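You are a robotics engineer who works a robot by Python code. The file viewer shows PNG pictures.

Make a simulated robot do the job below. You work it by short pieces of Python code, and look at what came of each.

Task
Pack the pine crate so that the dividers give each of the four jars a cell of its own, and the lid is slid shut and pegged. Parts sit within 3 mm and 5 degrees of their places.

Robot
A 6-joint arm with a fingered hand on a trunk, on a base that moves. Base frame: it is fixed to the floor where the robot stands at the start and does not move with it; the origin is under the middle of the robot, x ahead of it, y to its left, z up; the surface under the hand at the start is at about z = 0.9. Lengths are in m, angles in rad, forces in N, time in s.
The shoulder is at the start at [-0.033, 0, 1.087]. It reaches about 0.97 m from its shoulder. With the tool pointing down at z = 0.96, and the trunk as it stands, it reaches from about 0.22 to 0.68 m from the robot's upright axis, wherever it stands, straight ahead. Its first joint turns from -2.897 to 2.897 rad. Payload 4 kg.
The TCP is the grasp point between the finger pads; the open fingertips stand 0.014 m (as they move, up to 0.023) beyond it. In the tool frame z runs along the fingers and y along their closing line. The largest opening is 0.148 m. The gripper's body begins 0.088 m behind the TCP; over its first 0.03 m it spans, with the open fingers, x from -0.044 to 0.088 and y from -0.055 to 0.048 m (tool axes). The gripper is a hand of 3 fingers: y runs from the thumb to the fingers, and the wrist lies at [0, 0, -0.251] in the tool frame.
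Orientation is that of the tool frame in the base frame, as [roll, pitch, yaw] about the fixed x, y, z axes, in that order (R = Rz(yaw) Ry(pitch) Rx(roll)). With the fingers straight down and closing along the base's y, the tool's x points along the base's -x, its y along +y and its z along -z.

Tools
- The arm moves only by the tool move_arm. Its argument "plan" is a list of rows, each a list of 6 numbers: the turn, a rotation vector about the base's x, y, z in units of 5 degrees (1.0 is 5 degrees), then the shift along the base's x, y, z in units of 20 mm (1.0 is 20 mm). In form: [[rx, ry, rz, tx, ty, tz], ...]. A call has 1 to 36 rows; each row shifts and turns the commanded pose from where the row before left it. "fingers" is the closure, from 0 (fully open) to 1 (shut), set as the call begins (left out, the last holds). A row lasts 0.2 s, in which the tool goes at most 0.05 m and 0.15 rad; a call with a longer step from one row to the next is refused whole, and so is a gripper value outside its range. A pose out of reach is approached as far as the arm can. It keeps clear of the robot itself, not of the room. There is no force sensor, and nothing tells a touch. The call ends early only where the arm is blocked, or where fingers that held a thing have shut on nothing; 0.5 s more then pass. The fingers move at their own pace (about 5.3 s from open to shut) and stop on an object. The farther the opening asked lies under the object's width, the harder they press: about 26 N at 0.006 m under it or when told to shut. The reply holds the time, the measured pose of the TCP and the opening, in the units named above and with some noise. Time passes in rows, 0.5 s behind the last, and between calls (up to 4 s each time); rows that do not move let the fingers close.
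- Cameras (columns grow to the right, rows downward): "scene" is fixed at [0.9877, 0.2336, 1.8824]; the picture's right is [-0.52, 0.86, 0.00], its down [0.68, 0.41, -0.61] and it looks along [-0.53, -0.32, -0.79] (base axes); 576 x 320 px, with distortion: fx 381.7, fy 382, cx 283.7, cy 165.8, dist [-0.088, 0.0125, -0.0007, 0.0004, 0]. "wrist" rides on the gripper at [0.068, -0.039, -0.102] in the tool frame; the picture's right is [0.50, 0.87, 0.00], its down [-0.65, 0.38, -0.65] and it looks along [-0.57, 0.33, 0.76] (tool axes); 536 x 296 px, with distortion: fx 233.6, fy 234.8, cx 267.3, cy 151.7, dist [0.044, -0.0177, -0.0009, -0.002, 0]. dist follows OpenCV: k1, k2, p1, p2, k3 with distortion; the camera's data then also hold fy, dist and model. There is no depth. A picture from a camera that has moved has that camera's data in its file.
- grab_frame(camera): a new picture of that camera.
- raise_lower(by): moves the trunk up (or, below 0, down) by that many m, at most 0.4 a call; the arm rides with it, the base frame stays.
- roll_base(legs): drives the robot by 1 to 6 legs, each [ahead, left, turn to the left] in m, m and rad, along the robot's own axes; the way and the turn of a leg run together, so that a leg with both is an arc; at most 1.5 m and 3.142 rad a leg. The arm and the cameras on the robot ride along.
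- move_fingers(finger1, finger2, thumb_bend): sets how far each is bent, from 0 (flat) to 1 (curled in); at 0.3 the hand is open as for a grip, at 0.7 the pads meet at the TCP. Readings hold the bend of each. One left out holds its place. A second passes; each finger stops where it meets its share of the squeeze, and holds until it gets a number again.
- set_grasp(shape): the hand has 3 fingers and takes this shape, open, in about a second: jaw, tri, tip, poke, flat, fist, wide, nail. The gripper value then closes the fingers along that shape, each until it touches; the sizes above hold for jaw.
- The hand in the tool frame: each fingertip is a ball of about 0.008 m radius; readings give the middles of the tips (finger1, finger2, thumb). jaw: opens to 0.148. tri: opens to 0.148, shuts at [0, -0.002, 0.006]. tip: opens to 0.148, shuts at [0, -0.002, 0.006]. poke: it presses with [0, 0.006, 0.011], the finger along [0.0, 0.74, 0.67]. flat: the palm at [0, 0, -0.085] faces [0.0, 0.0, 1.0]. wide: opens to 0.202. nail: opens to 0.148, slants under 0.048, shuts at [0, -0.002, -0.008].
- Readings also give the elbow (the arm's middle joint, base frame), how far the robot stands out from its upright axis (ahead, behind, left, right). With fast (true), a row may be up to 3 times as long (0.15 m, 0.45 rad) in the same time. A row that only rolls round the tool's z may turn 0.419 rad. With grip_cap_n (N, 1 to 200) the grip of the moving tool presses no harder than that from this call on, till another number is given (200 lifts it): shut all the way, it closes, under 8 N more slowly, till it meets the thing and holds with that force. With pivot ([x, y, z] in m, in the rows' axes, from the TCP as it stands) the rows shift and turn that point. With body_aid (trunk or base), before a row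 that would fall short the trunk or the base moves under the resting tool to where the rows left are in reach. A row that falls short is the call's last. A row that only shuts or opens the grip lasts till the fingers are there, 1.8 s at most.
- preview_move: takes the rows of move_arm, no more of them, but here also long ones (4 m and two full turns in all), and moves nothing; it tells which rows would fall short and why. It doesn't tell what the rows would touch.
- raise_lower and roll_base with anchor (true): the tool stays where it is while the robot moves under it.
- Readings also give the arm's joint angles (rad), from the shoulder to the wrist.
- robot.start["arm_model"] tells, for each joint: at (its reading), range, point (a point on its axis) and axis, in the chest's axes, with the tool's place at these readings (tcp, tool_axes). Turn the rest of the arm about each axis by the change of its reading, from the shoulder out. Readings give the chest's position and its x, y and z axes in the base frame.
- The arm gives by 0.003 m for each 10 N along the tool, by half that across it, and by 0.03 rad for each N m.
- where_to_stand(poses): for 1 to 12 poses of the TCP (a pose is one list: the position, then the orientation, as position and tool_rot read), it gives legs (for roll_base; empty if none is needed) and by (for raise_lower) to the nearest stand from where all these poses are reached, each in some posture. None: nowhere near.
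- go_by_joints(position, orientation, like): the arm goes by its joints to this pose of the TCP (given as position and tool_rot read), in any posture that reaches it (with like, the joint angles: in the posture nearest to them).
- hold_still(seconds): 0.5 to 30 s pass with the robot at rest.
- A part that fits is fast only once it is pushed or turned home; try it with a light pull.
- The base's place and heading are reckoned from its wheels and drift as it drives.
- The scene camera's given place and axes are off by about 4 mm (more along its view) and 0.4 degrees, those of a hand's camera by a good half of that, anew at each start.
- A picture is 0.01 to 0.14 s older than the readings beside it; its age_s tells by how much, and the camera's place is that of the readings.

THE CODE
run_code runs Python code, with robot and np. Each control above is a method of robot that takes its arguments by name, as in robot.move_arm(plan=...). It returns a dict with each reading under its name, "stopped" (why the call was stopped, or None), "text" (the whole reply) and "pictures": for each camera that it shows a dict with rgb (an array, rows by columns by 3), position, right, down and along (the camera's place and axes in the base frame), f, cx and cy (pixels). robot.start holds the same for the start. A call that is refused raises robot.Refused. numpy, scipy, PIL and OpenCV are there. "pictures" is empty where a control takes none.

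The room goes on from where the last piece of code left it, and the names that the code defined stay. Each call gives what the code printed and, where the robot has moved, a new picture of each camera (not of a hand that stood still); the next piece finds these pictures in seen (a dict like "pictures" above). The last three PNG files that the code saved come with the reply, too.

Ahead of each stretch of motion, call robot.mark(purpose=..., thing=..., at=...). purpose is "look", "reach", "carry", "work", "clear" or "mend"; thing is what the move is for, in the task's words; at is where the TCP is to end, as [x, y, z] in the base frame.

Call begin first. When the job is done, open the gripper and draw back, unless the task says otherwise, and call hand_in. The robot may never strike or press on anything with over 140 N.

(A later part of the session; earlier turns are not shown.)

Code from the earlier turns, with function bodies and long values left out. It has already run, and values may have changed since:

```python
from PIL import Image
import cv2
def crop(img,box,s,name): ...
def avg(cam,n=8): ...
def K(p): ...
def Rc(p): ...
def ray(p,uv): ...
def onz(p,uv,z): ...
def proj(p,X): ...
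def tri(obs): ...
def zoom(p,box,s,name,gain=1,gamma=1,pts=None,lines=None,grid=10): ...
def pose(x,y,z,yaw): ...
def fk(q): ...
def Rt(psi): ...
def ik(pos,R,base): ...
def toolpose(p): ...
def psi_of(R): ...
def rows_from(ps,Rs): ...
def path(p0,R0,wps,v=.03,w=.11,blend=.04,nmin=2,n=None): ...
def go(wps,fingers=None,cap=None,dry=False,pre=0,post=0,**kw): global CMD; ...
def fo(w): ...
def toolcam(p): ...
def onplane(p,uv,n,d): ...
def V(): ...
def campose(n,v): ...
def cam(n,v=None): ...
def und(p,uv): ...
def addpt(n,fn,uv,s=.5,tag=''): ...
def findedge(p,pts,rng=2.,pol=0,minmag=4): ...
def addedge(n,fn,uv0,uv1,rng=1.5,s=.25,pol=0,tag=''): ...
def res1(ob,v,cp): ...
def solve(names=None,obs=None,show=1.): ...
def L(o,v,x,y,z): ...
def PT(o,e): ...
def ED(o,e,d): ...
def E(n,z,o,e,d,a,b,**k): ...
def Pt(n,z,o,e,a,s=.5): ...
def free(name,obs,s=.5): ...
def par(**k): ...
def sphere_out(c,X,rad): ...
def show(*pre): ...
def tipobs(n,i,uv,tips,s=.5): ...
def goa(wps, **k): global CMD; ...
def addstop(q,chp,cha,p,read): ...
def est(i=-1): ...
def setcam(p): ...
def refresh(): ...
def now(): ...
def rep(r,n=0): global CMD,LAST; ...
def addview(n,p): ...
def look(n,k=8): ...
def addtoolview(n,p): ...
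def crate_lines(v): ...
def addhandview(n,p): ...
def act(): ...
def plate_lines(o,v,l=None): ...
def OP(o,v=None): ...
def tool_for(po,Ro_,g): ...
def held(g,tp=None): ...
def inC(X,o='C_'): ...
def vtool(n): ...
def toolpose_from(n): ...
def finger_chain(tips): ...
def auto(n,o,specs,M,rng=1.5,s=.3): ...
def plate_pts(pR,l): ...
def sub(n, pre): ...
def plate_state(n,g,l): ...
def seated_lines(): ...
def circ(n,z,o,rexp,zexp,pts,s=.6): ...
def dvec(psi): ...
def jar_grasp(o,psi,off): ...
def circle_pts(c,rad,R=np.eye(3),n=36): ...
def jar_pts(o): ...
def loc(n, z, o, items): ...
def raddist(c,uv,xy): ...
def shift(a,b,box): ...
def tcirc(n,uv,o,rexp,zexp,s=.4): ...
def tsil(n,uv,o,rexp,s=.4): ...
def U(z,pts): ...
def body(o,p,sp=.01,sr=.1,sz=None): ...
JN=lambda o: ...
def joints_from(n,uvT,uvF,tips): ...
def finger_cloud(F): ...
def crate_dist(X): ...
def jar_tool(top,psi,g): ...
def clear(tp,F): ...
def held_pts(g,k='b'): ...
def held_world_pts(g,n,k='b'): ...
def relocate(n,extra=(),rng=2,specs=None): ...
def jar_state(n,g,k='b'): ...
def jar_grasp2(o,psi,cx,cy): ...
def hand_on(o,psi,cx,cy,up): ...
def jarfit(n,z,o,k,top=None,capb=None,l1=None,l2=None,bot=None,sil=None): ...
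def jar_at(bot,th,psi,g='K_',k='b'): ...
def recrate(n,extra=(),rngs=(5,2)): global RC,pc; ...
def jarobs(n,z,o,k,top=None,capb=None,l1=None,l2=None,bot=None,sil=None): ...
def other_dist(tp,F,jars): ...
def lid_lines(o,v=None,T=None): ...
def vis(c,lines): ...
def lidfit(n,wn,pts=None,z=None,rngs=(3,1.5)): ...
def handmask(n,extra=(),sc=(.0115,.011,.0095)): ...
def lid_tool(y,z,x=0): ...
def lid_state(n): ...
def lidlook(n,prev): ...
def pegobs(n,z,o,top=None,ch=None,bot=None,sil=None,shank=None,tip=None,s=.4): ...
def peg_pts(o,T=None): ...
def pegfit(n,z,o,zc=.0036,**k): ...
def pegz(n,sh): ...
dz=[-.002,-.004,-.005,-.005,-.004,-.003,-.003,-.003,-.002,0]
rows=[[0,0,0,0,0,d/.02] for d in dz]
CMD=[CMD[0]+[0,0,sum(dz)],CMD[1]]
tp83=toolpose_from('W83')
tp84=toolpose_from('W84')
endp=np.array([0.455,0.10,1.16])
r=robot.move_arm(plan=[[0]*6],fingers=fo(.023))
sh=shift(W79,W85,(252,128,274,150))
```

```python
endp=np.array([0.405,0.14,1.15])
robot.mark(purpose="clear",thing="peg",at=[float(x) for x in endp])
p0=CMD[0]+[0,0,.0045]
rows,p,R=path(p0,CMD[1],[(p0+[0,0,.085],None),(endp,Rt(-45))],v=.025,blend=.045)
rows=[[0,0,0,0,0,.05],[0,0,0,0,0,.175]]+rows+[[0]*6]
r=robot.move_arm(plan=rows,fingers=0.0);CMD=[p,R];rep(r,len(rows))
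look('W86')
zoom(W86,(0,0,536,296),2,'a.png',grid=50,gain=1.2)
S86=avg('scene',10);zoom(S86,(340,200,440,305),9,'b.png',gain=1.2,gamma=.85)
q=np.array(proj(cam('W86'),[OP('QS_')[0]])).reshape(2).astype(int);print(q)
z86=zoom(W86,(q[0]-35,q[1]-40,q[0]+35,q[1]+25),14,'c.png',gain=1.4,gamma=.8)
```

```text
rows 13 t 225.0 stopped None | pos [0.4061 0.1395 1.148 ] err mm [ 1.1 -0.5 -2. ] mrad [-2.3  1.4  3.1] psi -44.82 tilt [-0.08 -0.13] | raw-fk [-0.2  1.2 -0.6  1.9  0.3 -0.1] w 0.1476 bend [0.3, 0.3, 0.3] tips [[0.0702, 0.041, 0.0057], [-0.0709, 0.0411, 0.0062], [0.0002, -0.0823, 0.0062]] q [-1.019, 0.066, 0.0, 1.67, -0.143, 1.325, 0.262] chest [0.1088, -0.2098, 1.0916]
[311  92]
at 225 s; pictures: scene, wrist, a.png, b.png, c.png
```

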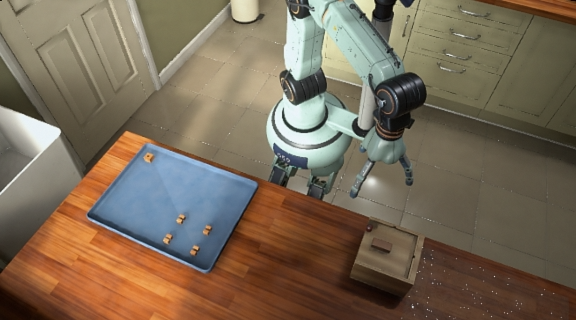

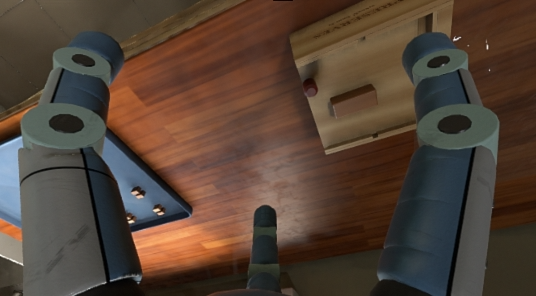

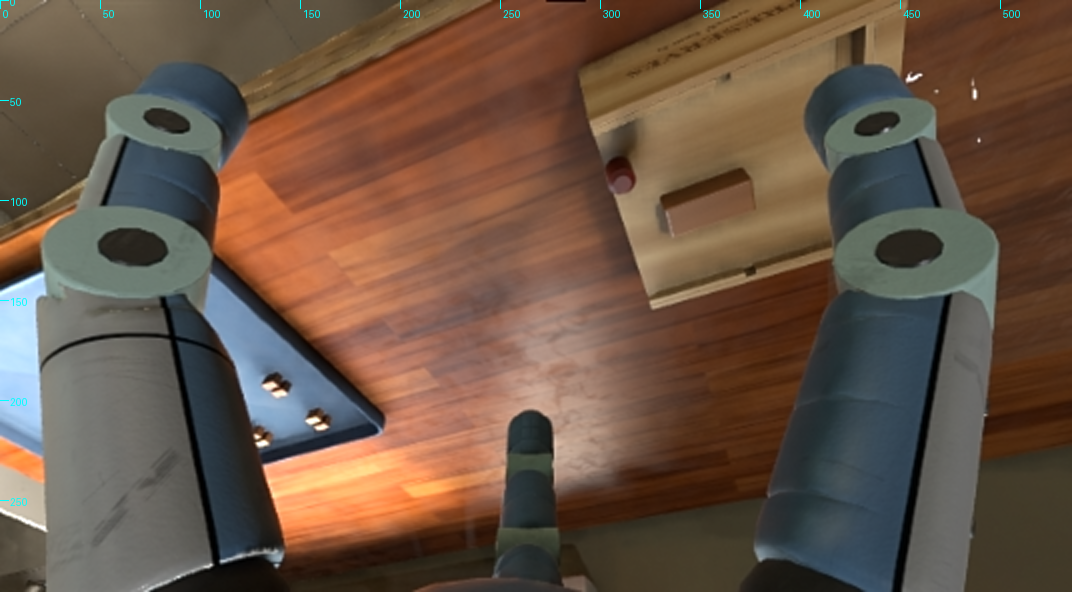

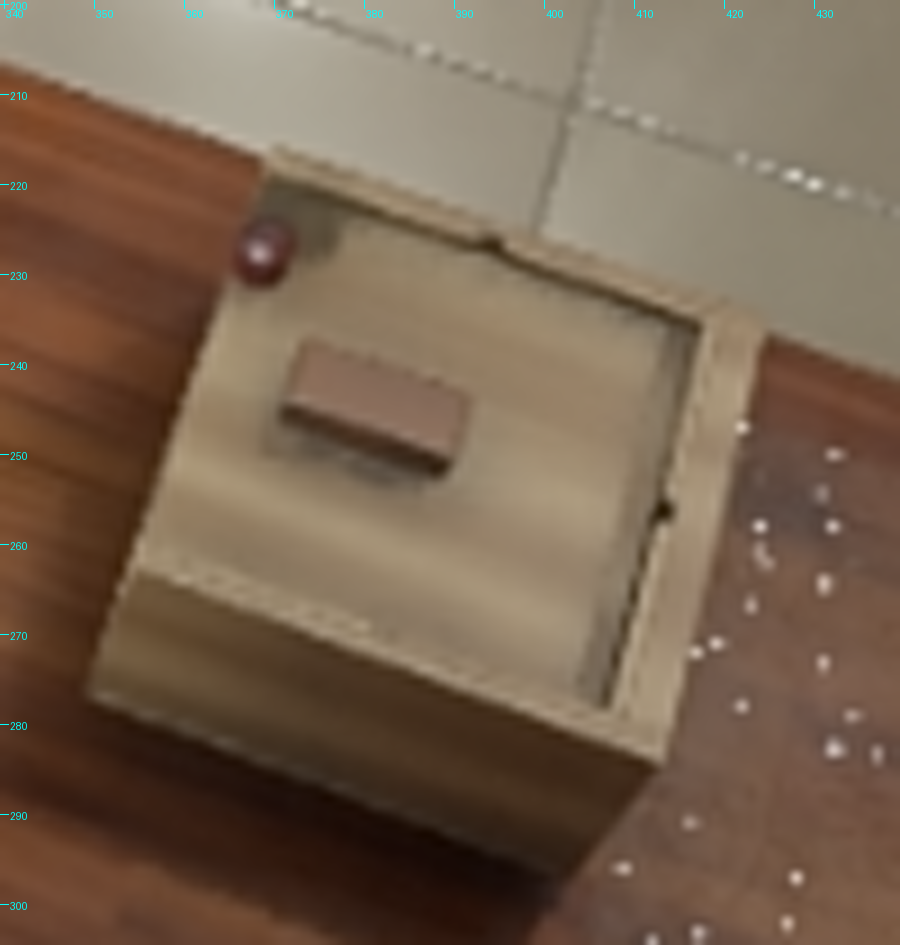

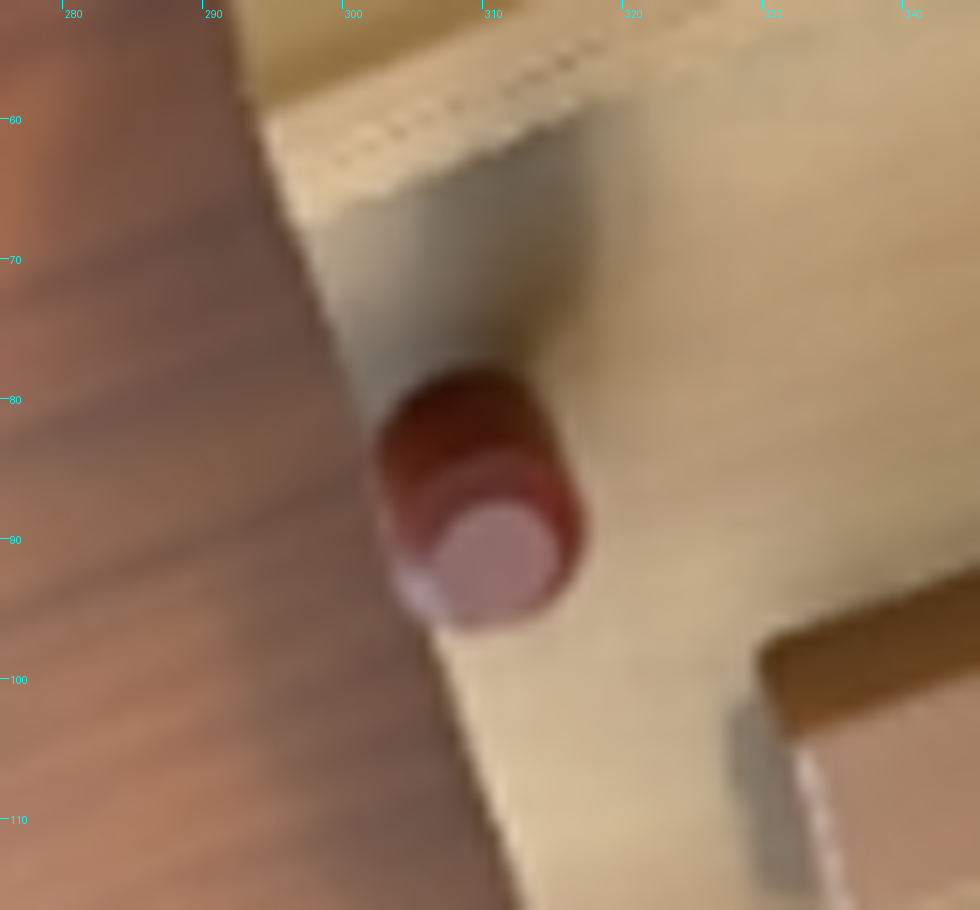

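```python
relocate('W86')
body('QF_',OP('QS_')[0],sp=.0005,sr=.05,sz=.01)
ob=pegobs('W86',z86,'QF_',top=[(434,565),(560,555),(497,500),(497,620),(452,518),(542,516),(543,600)],ch=[(587,525),(490,450),(560,475),(420,475),(570,585),(400,590)],bot=[(376,450),(410,392),(470,363),(525,385)])
solve(JN('QF_'),ob);show('QF_');print('peg top in crate',inC(OP('QF_')[0])*1e3,'gap mm',(inC(OP('QF_')[0])[2]-.019+.0085)*1e3)
zoom(dict(W86,**cam('W86')),(270,0,470,170),5,'a.png',gain=1.3,lines=vis(cam('W86'),crate_lines(V())),pts=peg_pts('QS_')[:56],grid=50)
S0=robot.start['pictures']['scene']
Image.fromarray(np.vstack([cv2.resize(np.asarray(x['rgb']).astype(np.uint8),None,fx=2,fy=2,interpolation=cv2.INTER_CUBIC) for x in (S0,S86)])).save('b.png')
```

```text
W86 C_ edges 8
rms px 0.14
W86x=0.36±0.2 W86y=0.55±0.2 W86z=-0.15±0.2 W86a=-0.82±0.6 W86b=0.68±0.6 W86c=0.56±0.6
rms px 0.221
QF_x=464.39±0.5 QF_y=177.25±0.2 QF_z=1003.85±1.0 QF_th=0.00±0.0 QF_rx=2.52±22.1 QF_ry=-3.29±21.4
peg top in crate [-35.4258 -68.2916   8.5185] gap mm -1.981514608004043
at 225 s; pictures: a.png, b.png
```

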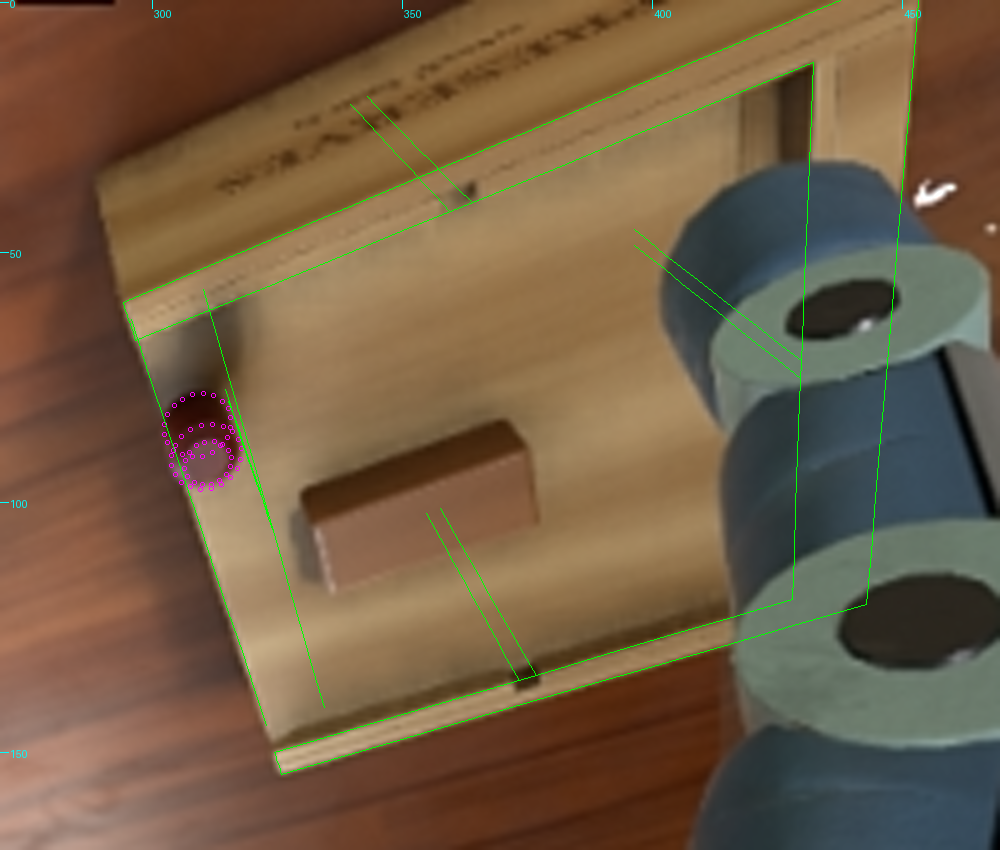

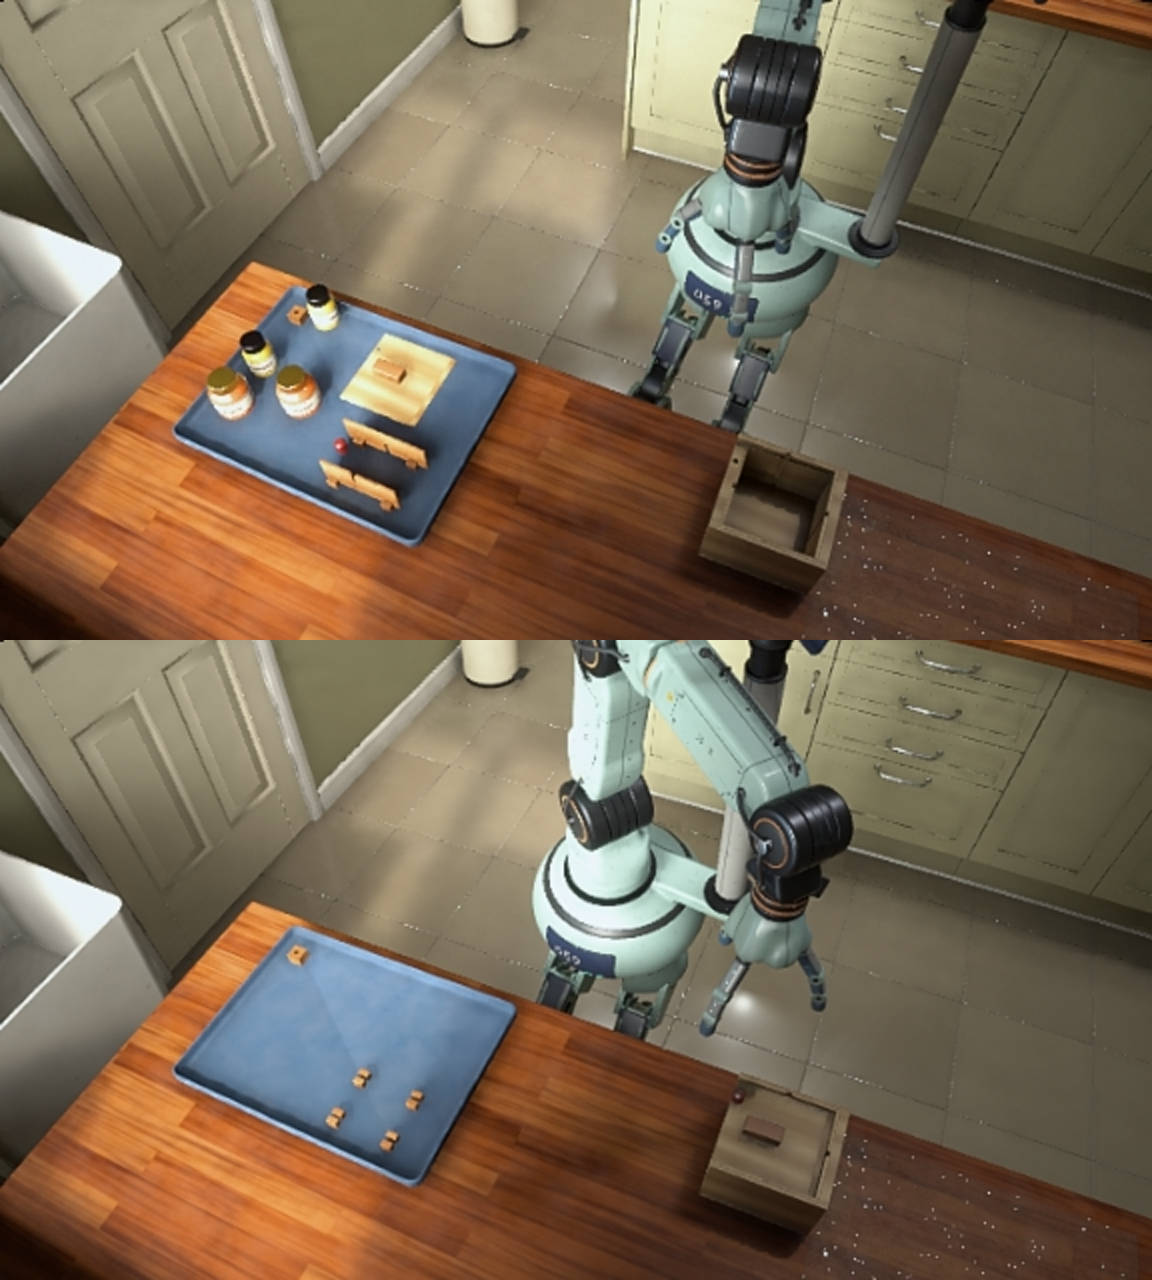

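Request:
hand_in()

```text
Handed in.
```

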